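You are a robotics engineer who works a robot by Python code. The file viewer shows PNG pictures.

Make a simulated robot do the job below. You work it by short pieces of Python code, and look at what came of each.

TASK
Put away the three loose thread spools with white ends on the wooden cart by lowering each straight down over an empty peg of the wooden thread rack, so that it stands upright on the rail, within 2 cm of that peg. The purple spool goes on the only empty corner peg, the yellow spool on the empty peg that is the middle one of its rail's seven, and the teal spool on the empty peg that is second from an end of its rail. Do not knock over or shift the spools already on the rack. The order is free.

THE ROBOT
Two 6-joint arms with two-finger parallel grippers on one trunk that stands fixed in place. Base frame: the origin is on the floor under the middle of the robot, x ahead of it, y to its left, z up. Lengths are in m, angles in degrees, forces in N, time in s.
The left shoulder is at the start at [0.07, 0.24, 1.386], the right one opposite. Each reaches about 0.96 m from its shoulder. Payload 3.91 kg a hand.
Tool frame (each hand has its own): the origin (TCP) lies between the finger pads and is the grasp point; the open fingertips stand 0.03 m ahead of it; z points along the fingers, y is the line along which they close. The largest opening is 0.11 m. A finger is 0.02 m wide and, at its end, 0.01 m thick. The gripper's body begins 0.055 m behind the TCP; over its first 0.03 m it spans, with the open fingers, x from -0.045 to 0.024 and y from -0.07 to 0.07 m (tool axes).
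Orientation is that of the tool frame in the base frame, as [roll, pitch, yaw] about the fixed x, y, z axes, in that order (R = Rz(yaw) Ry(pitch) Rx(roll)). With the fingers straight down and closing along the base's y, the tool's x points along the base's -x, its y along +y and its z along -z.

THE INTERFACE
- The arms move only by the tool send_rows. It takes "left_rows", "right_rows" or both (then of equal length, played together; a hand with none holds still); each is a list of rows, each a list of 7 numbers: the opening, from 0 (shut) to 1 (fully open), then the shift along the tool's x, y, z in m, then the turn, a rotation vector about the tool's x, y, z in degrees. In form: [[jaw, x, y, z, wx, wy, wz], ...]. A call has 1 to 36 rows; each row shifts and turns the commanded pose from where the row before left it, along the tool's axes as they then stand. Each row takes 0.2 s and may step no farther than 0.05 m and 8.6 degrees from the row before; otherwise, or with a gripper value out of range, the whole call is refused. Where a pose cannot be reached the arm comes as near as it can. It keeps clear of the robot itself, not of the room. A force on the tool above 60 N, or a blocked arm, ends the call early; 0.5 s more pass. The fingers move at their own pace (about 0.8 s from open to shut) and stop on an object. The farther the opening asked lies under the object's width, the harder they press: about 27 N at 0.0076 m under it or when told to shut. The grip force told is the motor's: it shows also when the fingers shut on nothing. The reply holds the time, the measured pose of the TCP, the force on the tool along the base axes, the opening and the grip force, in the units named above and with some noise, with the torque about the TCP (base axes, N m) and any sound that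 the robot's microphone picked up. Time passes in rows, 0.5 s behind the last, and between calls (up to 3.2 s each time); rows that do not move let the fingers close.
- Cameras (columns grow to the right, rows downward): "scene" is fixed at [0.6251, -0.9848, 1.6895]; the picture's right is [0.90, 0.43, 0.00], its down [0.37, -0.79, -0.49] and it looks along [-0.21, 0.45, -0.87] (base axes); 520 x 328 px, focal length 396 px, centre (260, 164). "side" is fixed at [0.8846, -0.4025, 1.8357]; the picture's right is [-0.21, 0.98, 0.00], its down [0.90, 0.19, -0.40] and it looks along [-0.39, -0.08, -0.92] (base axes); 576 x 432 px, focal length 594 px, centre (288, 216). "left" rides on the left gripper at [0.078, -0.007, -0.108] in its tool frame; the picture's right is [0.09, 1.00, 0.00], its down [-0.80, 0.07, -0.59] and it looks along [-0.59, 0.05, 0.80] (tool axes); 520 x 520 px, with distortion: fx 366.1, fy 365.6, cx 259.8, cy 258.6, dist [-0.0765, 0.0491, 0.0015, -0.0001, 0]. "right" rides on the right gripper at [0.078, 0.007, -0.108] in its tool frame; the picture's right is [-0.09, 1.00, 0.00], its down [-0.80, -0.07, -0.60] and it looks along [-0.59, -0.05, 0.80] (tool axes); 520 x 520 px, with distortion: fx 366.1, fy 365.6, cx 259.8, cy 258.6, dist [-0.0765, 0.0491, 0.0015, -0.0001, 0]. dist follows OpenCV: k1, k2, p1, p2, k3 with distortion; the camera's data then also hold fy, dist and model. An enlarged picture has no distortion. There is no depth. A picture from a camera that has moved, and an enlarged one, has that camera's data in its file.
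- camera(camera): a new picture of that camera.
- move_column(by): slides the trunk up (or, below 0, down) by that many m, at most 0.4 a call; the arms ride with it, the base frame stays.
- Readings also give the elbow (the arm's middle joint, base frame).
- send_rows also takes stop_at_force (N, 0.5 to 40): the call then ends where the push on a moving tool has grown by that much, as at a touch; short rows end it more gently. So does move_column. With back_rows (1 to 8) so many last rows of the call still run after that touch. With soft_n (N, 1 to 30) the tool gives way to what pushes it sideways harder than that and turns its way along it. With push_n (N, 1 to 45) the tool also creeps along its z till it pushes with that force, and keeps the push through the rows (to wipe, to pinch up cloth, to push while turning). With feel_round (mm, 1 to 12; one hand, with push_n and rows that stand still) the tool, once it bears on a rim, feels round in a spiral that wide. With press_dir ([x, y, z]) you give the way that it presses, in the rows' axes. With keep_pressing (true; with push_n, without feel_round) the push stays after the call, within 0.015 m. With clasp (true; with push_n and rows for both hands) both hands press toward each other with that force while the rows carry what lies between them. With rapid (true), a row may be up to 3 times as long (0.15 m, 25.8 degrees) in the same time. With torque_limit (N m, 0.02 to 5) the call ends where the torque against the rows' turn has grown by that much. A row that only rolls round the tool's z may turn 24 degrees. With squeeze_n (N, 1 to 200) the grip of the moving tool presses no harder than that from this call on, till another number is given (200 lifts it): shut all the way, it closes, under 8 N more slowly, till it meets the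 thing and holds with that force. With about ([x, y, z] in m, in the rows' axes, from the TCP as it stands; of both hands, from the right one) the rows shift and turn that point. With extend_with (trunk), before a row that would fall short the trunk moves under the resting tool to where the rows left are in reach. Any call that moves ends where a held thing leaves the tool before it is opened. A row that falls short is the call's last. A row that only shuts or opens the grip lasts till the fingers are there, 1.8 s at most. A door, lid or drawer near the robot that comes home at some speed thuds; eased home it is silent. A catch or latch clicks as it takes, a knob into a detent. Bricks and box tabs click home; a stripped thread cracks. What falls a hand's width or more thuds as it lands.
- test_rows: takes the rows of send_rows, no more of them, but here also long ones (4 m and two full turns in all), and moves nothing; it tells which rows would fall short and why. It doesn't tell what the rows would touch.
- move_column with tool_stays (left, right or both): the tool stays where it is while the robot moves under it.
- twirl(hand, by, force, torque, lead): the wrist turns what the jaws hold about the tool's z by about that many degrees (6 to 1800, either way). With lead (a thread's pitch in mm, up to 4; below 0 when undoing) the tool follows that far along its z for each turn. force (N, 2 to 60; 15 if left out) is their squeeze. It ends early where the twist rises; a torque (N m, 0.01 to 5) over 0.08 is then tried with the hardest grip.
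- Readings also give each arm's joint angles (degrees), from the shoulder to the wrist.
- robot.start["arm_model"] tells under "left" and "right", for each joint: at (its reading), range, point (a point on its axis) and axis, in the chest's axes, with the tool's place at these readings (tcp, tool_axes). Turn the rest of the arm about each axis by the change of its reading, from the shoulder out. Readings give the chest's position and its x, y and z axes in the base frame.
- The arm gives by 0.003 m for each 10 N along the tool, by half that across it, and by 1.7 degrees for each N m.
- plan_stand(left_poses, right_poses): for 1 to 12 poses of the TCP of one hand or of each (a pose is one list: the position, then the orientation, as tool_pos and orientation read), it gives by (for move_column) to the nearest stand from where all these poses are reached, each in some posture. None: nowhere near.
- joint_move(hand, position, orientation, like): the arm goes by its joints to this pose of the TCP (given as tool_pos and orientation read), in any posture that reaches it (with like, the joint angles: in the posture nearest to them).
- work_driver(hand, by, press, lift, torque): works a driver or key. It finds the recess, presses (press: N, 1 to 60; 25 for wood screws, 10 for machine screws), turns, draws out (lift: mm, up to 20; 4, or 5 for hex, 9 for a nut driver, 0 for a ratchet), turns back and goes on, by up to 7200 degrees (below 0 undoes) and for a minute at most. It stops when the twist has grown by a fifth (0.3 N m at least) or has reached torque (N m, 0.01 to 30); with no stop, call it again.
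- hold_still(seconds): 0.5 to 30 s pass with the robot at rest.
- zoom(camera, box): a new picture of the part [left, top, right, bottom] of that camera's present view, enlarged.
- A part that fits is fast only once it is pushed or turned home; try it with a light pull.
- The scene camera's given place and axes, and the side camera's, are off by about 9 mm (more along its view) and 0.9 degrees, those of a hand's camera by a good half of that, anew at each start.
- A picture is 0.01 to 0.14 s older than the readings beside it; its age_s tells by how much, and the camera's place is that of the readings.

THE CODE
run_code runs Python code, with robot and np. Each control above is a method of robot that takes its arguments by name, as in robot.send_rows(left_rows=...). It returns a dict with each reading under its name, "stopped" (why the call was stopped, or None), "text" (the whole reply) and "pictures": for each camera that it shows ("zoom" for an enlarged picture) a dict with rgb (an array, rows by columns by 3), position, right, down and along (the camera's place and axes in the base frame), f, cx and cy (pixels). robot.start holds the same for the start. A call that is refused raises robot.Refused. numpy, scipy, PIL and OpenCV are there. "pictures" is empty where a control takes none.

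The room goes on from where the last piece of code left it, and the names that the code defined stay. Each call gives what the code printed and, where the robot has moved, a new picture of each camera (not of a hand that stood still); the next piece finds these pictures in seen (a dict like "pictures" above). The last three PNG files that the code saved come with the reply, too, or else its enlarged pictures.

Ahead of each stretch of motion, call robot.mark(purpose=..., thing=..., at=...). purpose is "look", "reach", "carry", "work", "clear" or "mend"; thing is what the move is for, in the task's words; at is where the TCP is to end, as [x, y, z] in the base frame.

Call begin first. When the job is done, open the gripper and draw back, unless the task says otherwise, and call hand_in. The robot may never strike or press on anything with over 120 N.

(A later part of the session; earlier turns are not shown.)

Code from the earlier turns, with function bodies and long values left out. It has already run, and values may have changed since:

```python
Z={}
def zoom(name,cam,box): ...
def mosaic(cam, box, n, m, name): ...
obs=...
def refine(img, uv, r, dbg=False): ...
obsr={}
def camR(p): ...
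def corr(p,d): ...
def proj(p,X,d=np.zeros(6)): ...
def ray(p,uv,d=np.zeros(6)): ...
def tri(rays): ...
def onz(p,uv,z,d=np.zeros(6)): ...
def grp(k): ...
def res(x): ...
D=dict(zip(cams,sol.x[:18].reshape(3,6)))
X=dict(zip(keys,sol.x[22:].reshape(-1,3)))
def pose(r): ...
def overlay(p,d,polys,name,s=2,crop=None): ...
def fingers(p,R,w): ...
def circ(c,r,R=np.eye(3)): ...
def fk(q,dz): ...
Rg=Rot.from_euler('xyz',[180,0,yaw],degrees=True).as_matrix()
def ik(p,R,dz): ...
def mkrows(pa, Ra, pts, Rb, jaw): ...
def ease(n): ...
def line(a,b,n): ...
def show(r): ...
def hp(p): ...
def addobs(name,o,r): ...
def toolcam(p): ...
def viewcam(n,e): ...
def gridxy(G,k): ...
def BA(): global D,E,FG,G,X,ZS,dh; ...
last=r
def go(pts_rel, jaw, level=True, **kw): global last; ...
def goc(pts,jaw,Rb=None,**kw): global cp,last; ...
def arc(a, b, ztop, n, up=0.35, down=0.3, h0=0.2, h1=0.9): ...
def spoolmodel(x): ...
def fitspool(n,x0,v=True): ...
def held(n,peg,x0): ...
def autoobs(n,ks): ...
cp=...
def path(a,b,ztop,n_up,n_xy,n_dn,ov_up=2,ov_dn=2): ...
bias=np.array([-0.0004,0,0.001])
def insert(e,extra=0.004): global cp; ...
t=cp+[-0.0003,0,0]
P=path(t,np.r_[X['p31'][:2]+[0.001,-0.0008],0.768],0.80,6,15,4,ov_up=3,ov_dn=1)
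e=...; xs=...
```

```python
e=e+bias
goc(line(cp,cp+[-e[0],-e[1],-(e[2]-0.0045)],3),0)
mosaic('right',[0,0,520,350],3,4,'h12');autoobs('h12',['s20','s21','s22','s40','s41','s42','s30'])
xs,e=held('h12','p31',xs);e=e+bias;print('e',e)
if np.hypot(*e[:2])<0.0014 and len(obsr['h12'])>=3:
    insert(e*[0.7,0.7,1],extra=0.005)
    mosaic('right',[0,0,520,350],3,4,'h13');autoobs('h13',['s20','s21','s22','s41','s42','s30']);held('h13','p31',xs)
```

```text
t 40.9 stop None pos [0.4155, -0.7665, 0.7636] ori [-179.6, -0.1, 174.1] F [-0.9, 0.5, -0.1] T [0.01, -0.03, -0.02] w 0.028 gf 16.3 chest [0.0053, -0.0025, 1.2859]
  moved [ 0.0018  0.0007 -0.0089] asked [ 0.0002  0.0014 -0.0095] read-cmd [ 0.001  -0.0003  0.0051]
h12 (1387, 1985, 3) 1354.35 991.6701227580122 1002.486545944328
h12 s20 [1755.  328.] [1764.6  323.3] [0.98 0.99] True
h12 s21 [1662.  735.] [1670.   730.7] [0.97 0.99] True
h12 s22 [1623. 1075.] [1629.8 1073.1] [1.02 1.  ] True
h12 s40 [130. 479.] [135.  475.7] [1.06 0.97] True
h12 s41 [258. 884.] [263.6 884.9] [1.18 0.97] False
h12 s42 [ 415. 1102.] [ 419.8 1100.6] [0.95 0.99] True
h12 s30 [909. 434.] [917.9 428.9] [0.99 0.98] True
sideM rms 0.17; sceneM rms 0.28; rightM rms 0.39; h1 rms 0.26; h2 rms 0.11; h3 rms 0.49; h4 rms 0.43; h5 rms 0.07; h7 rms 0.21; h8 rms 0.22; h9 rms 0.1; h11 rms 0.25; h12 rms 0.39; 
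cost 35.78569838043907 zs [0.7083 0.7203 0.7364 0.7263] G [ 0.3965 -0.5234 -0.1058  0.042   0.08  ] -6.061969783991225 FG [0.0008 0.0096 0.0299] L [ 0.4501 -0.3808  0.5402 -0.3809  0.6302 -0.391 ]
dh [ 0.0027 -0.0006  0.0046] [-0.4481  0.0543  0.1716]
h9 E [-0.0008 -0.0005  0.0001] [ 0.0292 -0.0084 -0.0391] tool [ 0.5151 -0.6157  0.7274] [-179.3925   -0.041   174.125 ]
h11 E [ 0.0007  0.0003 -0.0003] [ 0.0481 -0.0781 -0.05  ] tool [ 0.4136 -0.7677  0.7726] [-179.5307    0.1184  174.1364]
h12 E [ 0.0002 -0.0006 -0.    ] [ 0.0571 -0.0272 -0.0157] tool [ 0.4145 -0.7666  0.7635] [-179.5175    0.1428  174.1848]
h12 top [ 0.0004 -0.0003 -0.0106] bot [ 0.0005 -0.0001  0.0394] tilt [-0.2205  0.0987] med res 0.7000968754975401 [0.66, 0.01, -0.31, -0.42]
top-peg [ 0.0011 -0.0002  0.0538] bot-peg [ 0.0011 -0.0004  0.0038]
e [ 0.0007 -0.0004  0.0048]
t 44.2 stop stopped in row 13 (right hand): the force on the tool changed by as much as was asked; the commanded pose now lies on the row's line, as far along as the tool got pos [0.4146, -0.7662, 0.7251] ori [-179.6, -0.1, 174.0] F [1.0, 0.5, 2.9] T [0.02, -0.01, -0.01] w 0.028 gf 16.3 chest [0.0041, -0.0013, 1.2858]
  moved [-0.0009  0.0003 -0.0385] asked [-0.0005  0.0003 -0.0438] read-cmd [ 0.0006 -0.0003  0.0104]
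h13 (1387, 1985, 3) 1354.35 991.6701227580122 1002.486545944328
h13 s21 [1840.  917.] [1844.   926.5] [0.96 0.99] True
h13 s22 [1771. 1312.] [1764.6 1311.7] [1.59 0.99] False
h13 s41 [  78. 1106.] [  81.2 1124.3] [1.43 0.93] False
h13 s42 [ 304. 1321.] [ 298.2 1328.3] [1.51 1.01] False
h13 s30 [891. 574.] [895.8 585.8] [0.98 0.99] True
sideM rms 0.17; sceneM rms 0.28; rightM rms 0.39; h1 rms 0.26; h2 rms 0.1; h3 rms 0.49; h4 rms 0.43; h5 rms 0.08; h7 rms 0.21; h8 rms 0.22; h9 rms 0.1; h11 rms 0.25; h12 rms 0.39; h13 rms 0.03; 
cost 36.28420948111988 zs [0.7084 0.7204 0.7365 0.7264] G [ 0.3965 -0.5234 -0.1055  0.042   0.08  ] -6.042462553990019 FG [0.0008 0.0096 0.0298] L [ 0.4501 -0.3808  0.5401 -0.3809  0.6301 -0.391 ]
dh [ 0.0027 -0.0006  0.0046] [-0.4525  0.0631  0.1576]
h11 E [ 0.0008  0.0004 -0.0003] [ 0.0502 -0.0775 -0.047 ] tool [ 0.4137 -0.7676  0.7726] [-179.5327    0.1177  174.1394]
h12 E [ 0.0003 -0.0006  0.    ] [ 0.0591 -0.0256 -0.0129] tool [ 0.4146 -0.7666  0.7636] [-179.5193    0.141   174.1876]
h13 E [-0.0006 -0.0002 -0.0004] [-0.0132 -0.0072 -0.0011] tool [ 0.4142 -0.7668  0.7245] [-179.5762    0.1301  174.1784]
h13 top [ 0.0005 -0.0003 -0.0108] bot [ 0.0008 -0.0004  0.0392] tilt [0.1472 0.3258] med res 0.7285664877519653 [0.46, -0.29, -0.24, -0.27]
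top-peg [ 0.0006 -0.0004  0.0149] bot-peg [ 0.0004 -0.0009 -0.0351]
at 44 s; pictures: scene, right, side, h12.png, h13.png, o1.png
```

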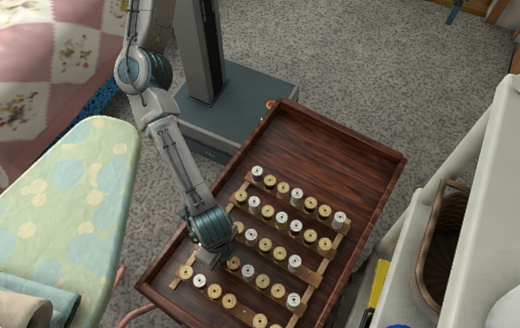

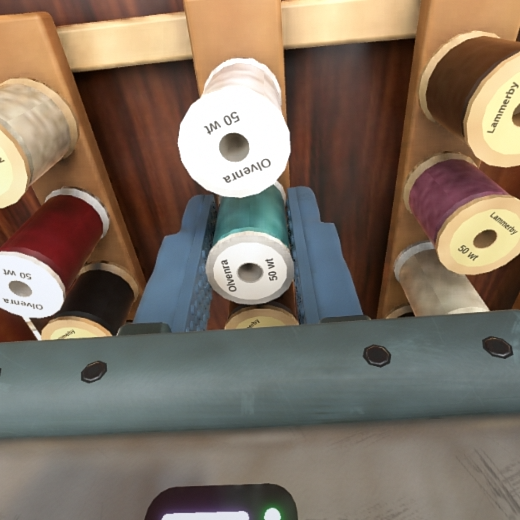

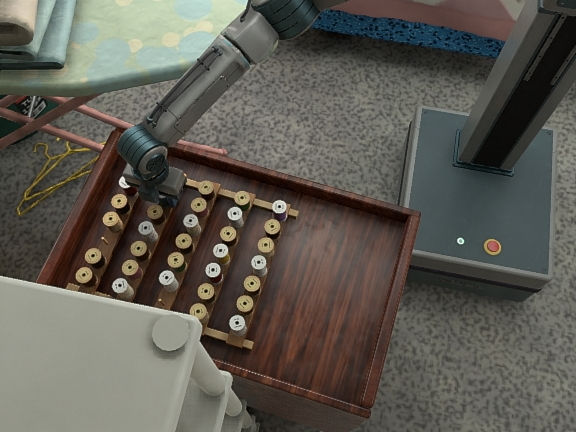

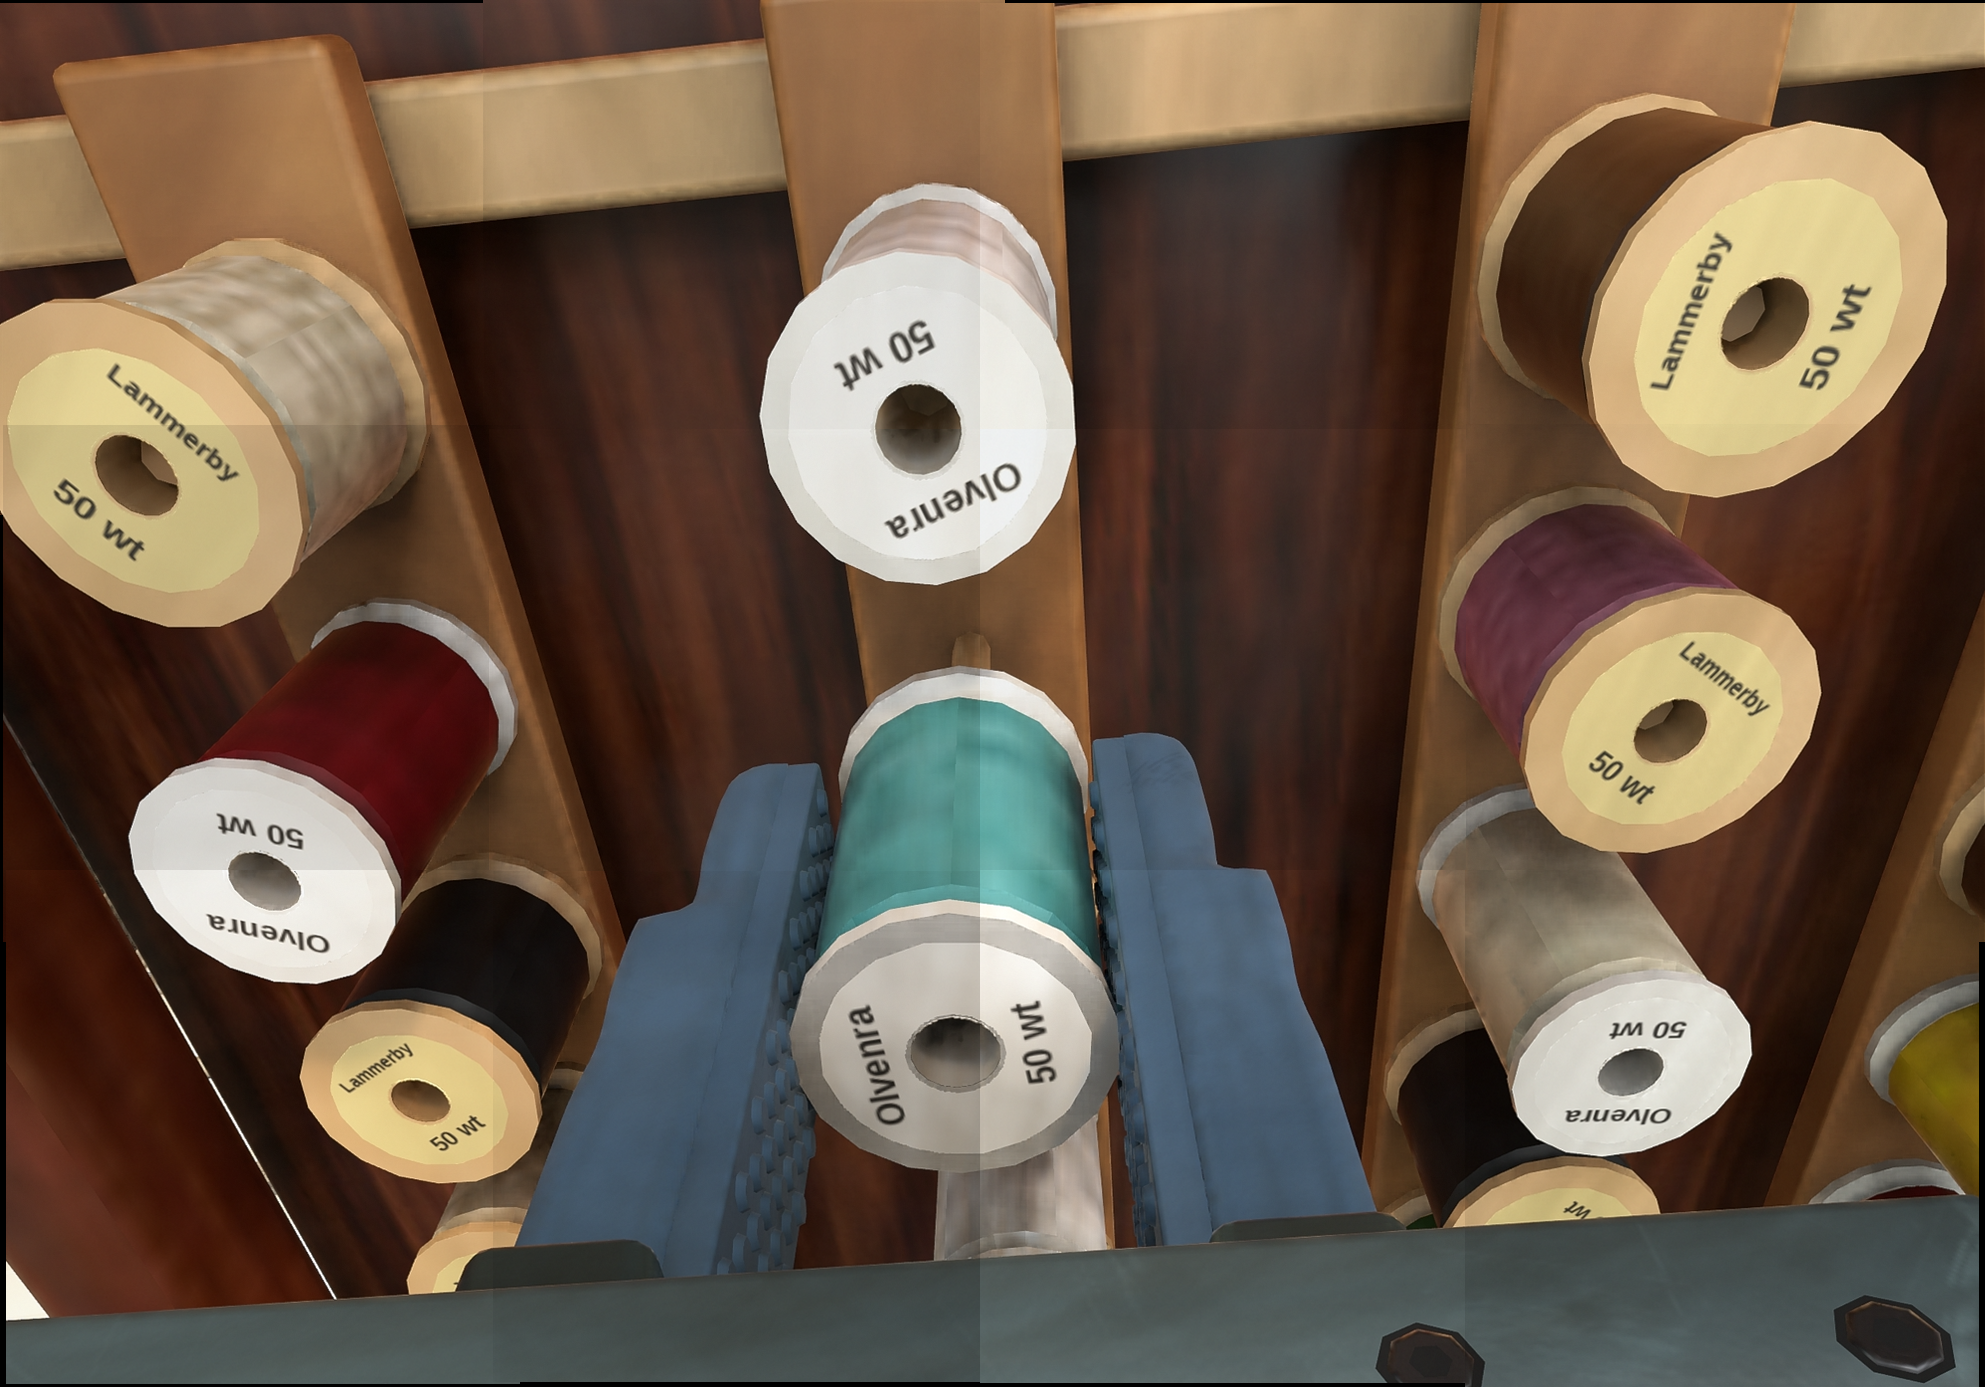

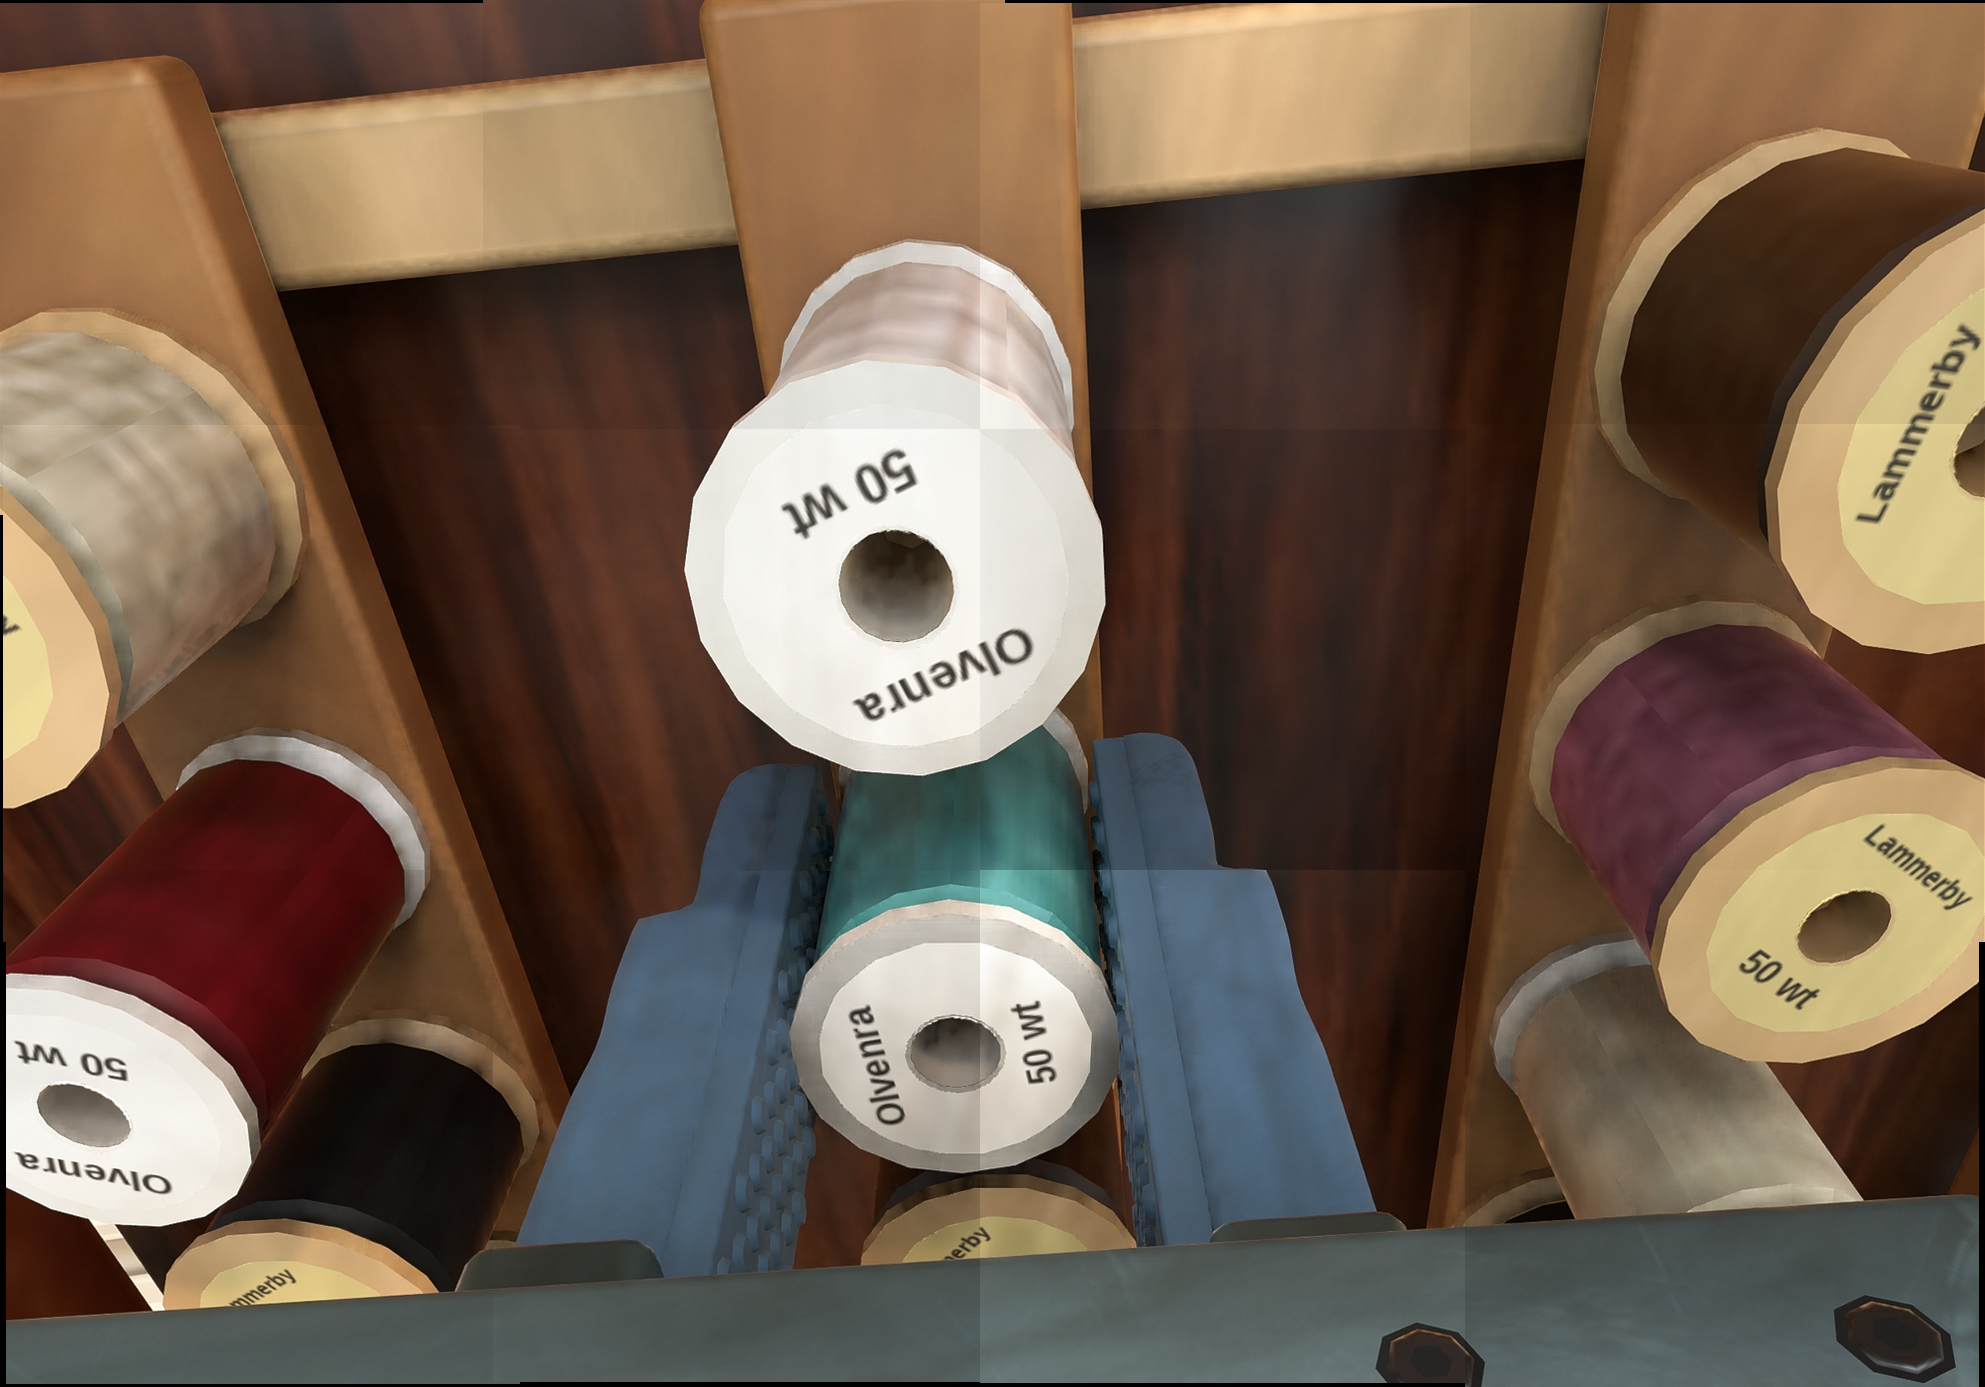

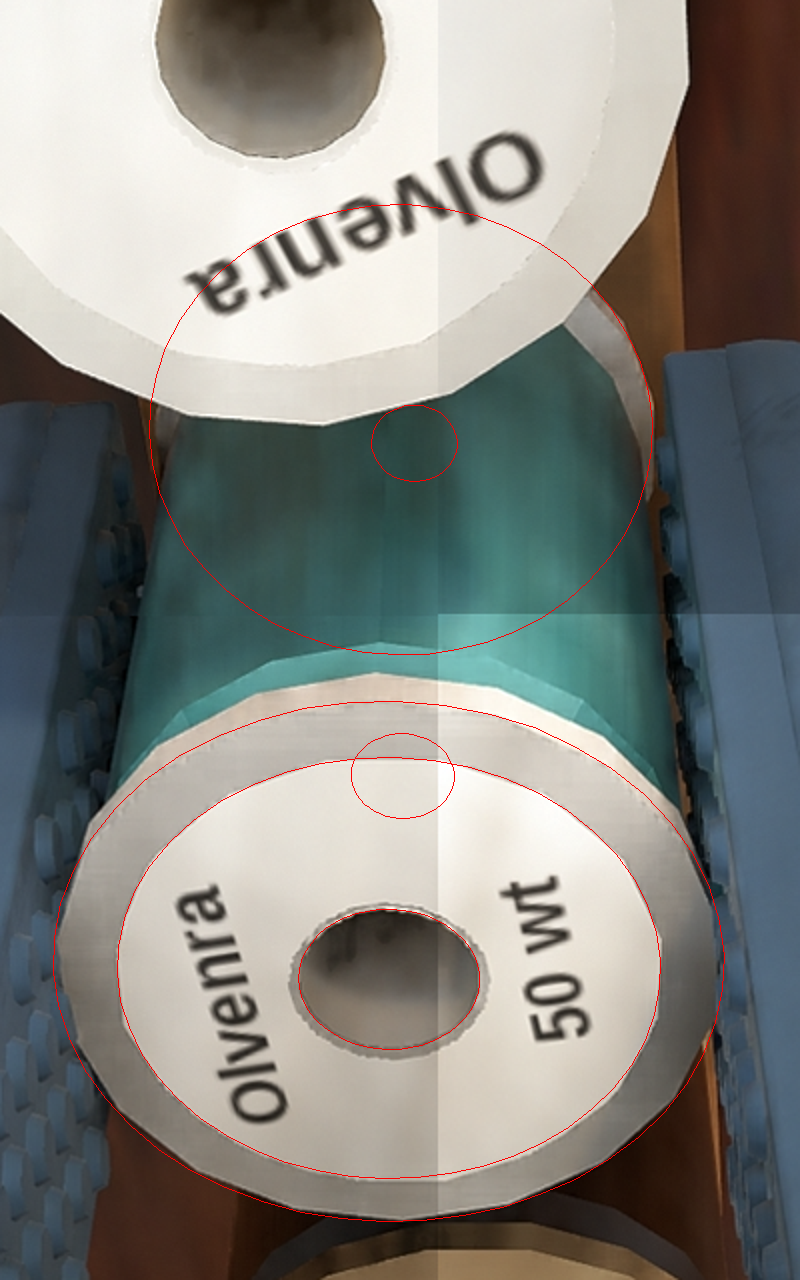

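```python
end=np.array([0.37,-0.70,0.89])
sm=lambda s:0.5-0.5*np.cos(np.pi*np.clip(s,0,1))
P=[np.r_[cp[:2]+(end[:2]-cp[:2])*sm((i-4)/5),cp[2]+(end[2]-cp[2])*sm(i/8)] for i in range(1,10)]
J=[0.5]*4+[0.7,0.9,1,1,1]
tr=robot.test_rows(right_rows=mkrows(cp,Rg,P,Rg,J))['text'];print(tr,ik(end,Rg,-0.1))
if 'every row' in tr:
    robot.mark(purpose='clear',thing='teal spool',at=[0.37,-0.70,0.895])
    goc([cp.copy()],0.5);goc(P,J)
    mosaic('side',[60,150,360,360],3,3,'sideF');mosaic('scene',[165,130,365,328],3,2,'sceneF')
    for n,c,rr in(('sideF','sideM',10),('sceneF','sceneM',6)):
        out={}
        for k in obs[c]:
            if k in 'PYT' or k in('p26','p44'):continue
            Q=np.r_[X[k][:2],ZS[2]] if k[0]=='p' else X[k]
            v,ab=refine(Z[n]['rgb'],proj(Z[n],Q,D[c]),rr)
            out[k]=round(float(np.linalg.norm(onz(Z[n],v,Q[2],D[c])-Q)*1000),1)
        print(n,out)
```

```text
right hand would fall short: row 8, 9 (row 8: the arm can't take that pose from this posture; short by 0.019 m and 0.0 degrees; the last pose is in reach with the trunk moved by 0.05 m; with extend_with the robot looks for a place from which the rows are in reach) (array([-34.042 ,  89.9923,   0.    ,  84.7033,  93.6994, -57.8949,  -0.3867]), np.float64(0.009854122220822062), array([ 0.0866, -0.6489,  1.2752]))
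at 44 s; pictures: scene, side
```

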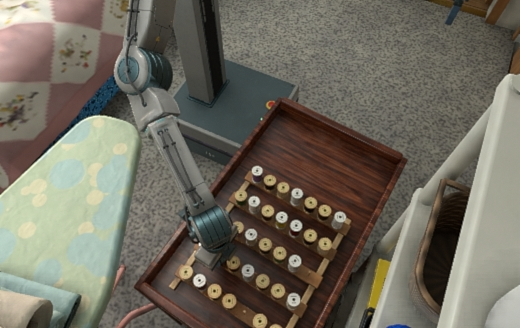

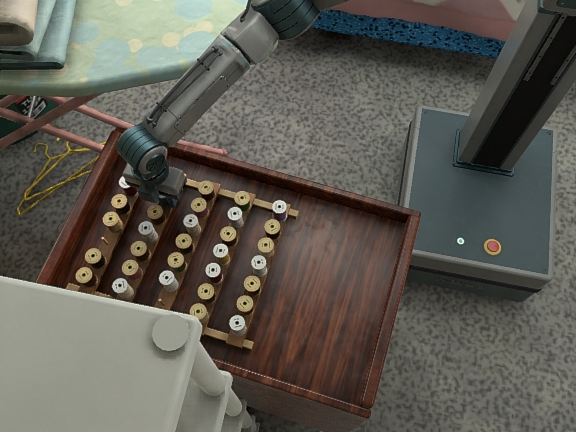

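```python
end=np.r_[cp[:2],0.865]
P=line(cp,end,8);J=[0.5]*4+[0.7,1,1,1]
tr=robot.test_rows(right_rows=mkrows(cp,Rg,P,Rg,J))['text'];print(tr,ik(end,Rg,-0.1))
if 'every row' in tr:
    robot.mark(purpose='clear',thing='teal spool',at=[0.414,-0.766,0.87])
    goc([cp.copy()],0.5);goc(P,J)
    mosaic('side',[60,150,360,360],3,3,'sideF');mosaic('scene',[165,130,365,328],3,2,'sceneF')
    for n,c,rr in(('sideF','sideM',10),('sceneF','sceneM',6)):
        out={}
        for k in obs[c]:
            if k in 'PYT' or k in('p26','p44'):continue
            Q=np.r_[X[k][:2],ZS[2]] if k[0]=='p' else X[k]
            v,ab=refine(Z[n]['rgb'],proj(Z[n],Q,D[c]),rr)
            out[k]=round(float(np.linalg.norm(onz(Z[n],v,Q[2],D[c])-Q)*1000),1)
        print(n,out)
```

```text
every row is in reach (array([  1.3239,  65.5664,   0.    ,  65.2734,  67.0544, -81.2598, -16.5857]), np.float64(5.9898414933515285e-09), array([ 0.0939, -0.6122,  1.1174]))
t 45.7 stop None pos [0.4147, -0.7666, 0.7249] ori [-179.7, 0.1, 174.2] F [0.2, 0.4, 1.4] T [-0.03, 0.02, -0.02] w 0.0554 gf 0.1 chest [0.0035, -0.0008, 1.285]
  moved [ 0.0001 -0.0004 -0.0002] asked [0. 0. 0.] read-cmd [ 0.0007 -0.0007  0.0049]
t 47.9 stop None pos [0.4157, -0.7637, 0.8682] ori [-179.9, 0.2, 174.0] F [0.2, 0.3, -0.3] T [-0.01, -0.01, 0.0] w 0.1101 gf 0.0 chest [0.0034, -0.0009, 1.285]
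  moved [0.001  0.0029 0.1433] asked [0.    0.    0.145] read-cmd [0.0017 0.0022 0.0032]
sideF (1178, 1642, 3) 3165.1 1237.3 381.3
sceneF (895, 963, 3) 1753.7 459.49999999999994 168.4
sideF {'s01': 0.0, 's02': 0.0, 's03': 0.1, 's04': 0.0, 's05': 0.0, 's06': 0.0, 's10': 0.0, 's11': 0.0, 's12': 0.0, 's14': 0.0, 's15': 0.0, 's16': 0.0, 's20': 0.0, 's21': 0.0, 's22': 0.0, 's23': 0.0, 's24': 0.0, 's25': 0.0, 's30': 0.0, 's32': 0.0, 's33': 0.0, 's34': 0.0, 's35': 0.0, 's36': 0.0, 's40': 1.0, 's41': 0.0, 's42': 0.0, 's43': 0.0, 's45': 0.0, 's46': 0.0, 'p00': 1.6, 'p13': 0.2, 'p31': 1.1}
sceneF {'s01': 0.0, 's02': 0.0, 's03': 0.0, 's04': 0.0, 's05': 0.0, 's06': 0.0, 's10': 0.1, 's11': 0.0, 's12': 0.0, 's14': 0.1, 's15': 0.1, 's16': 0.1, 's20': 2.1, 's21': 0.0, 's22': 0.1, 's23': 0.0, 's24': 0.1, 's25': 0.1, 's30': 0.9, 's32': 0.0, 's33': 0.1, 's34': 0.0, 's35': 0.0, 's36': 0.1, 's40': 0.1, 's41': 0.1, 's42': 0.0, 's43': 0.0, 's45': 0.1, 'p00': 1.6, 'p13': 0.3, 'p31': 1.2}
at 48 s; pictures: scene, right, side, sideF.png, sceneF.png
```

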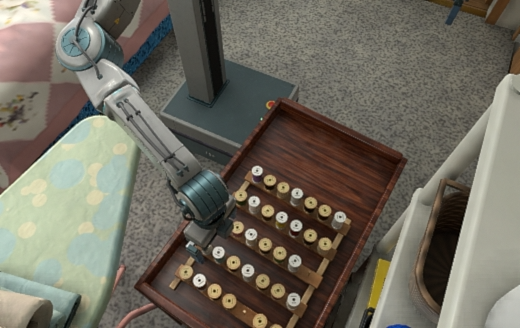

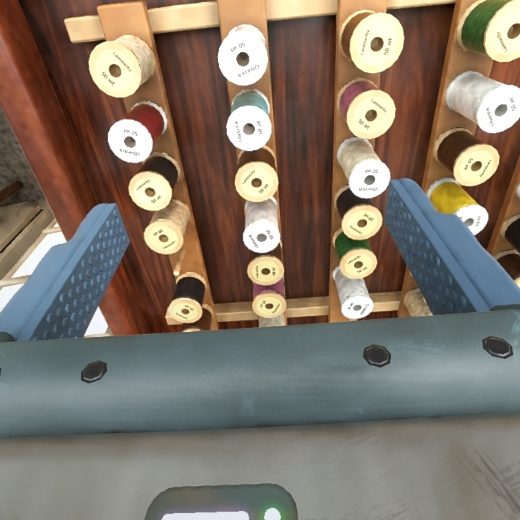

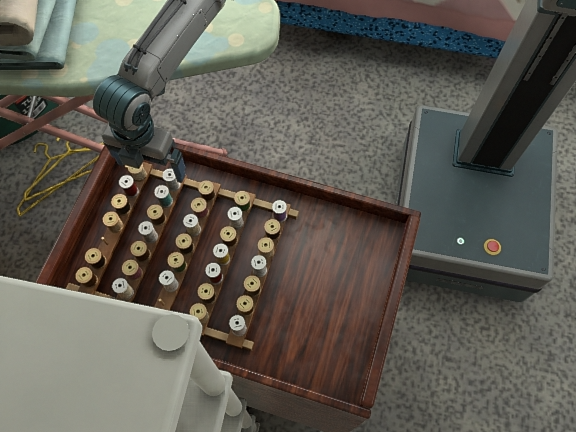

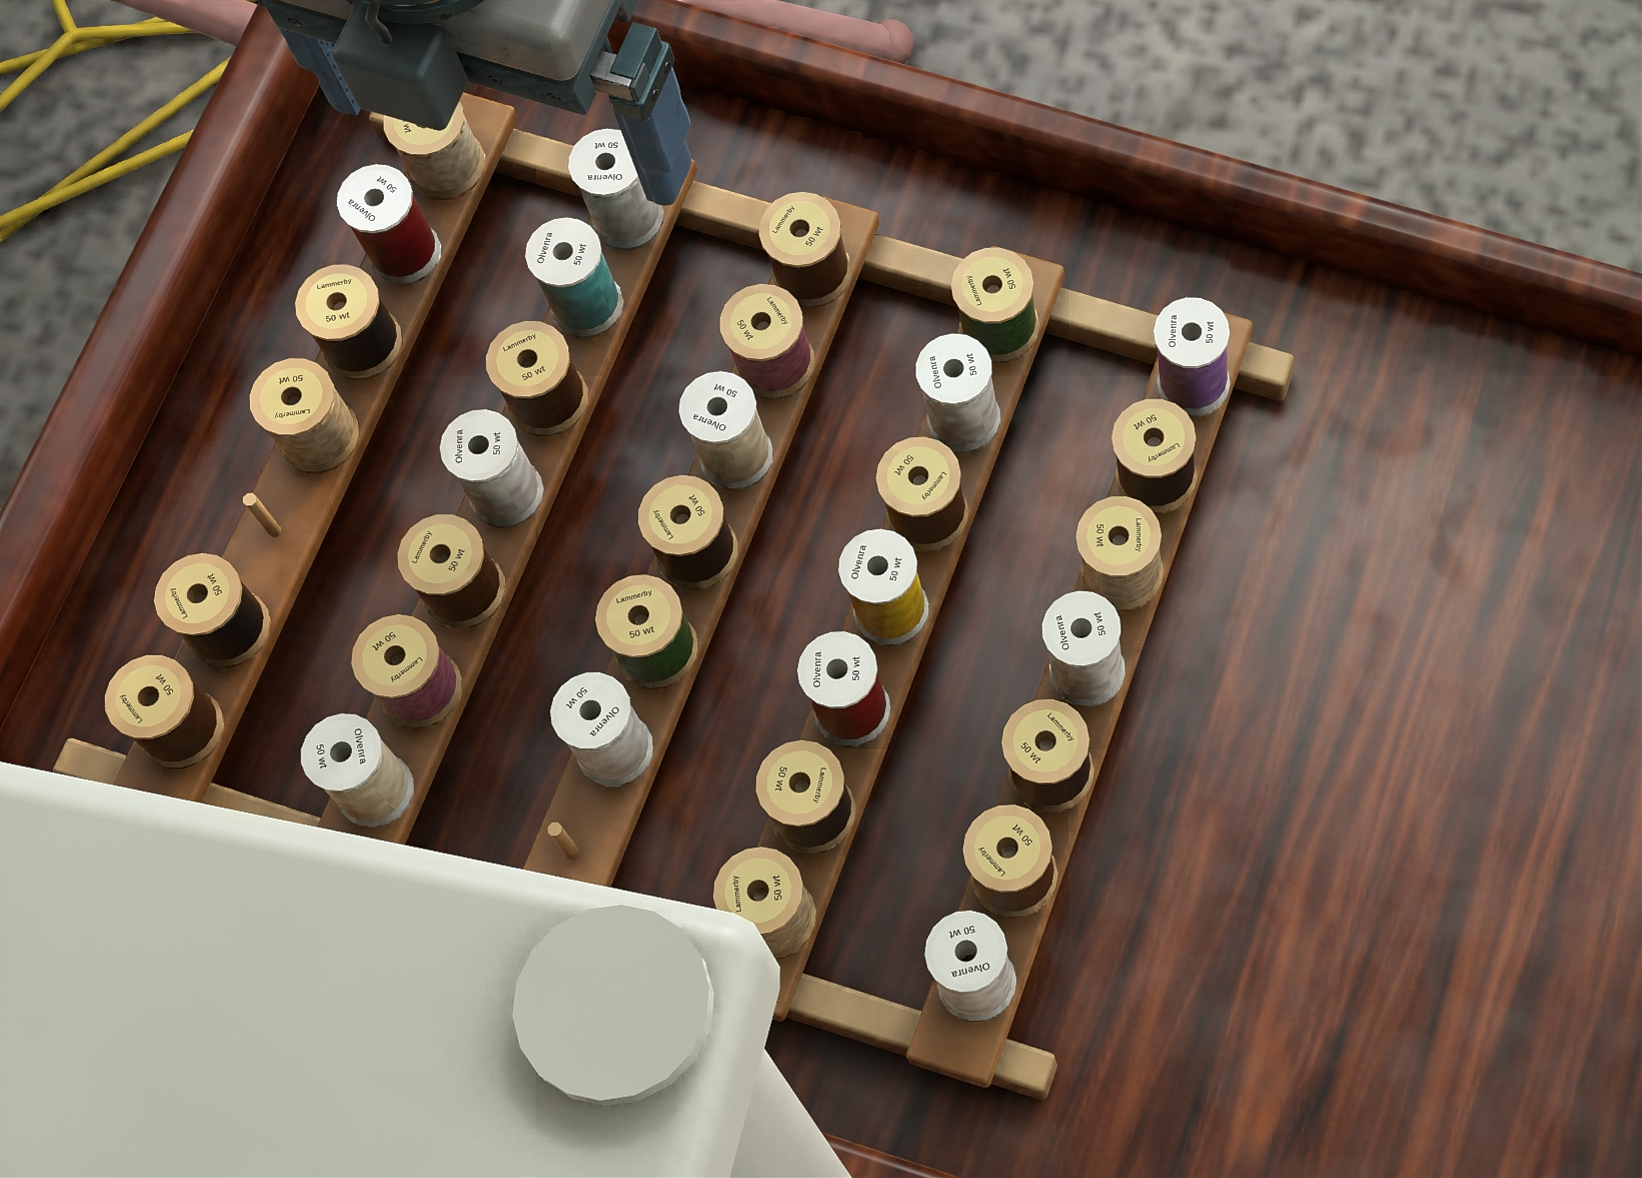

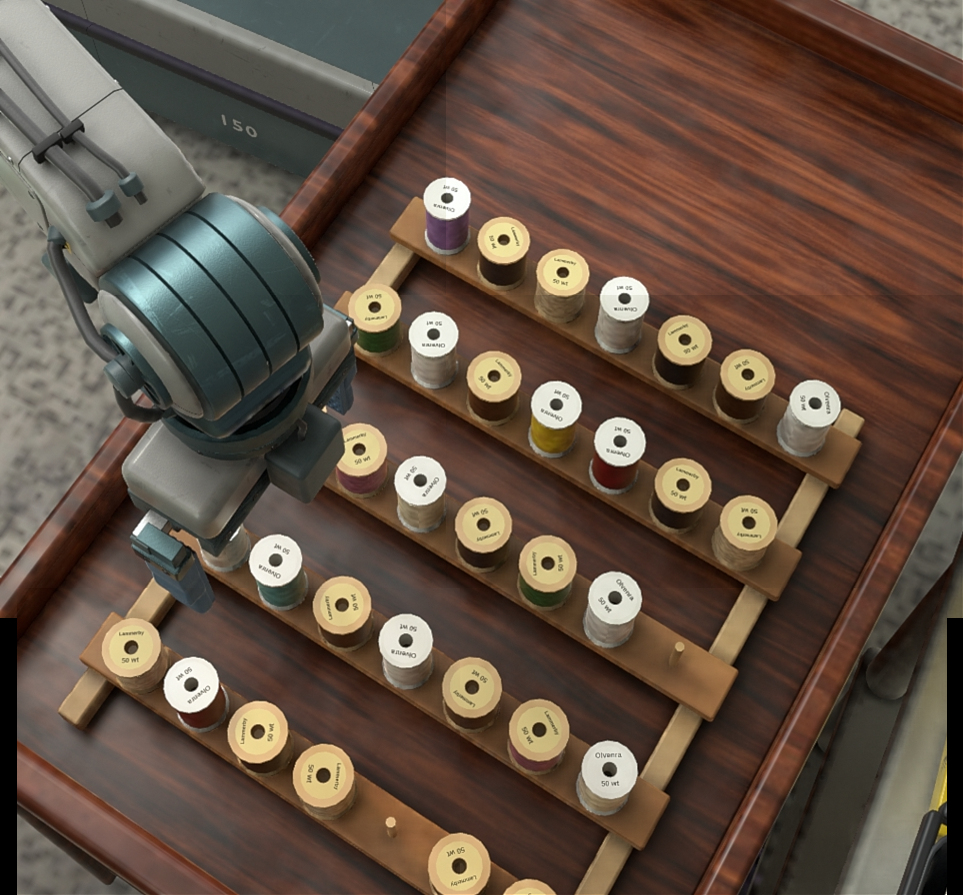

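Request:
hand_in()

```text
Handed in.
```

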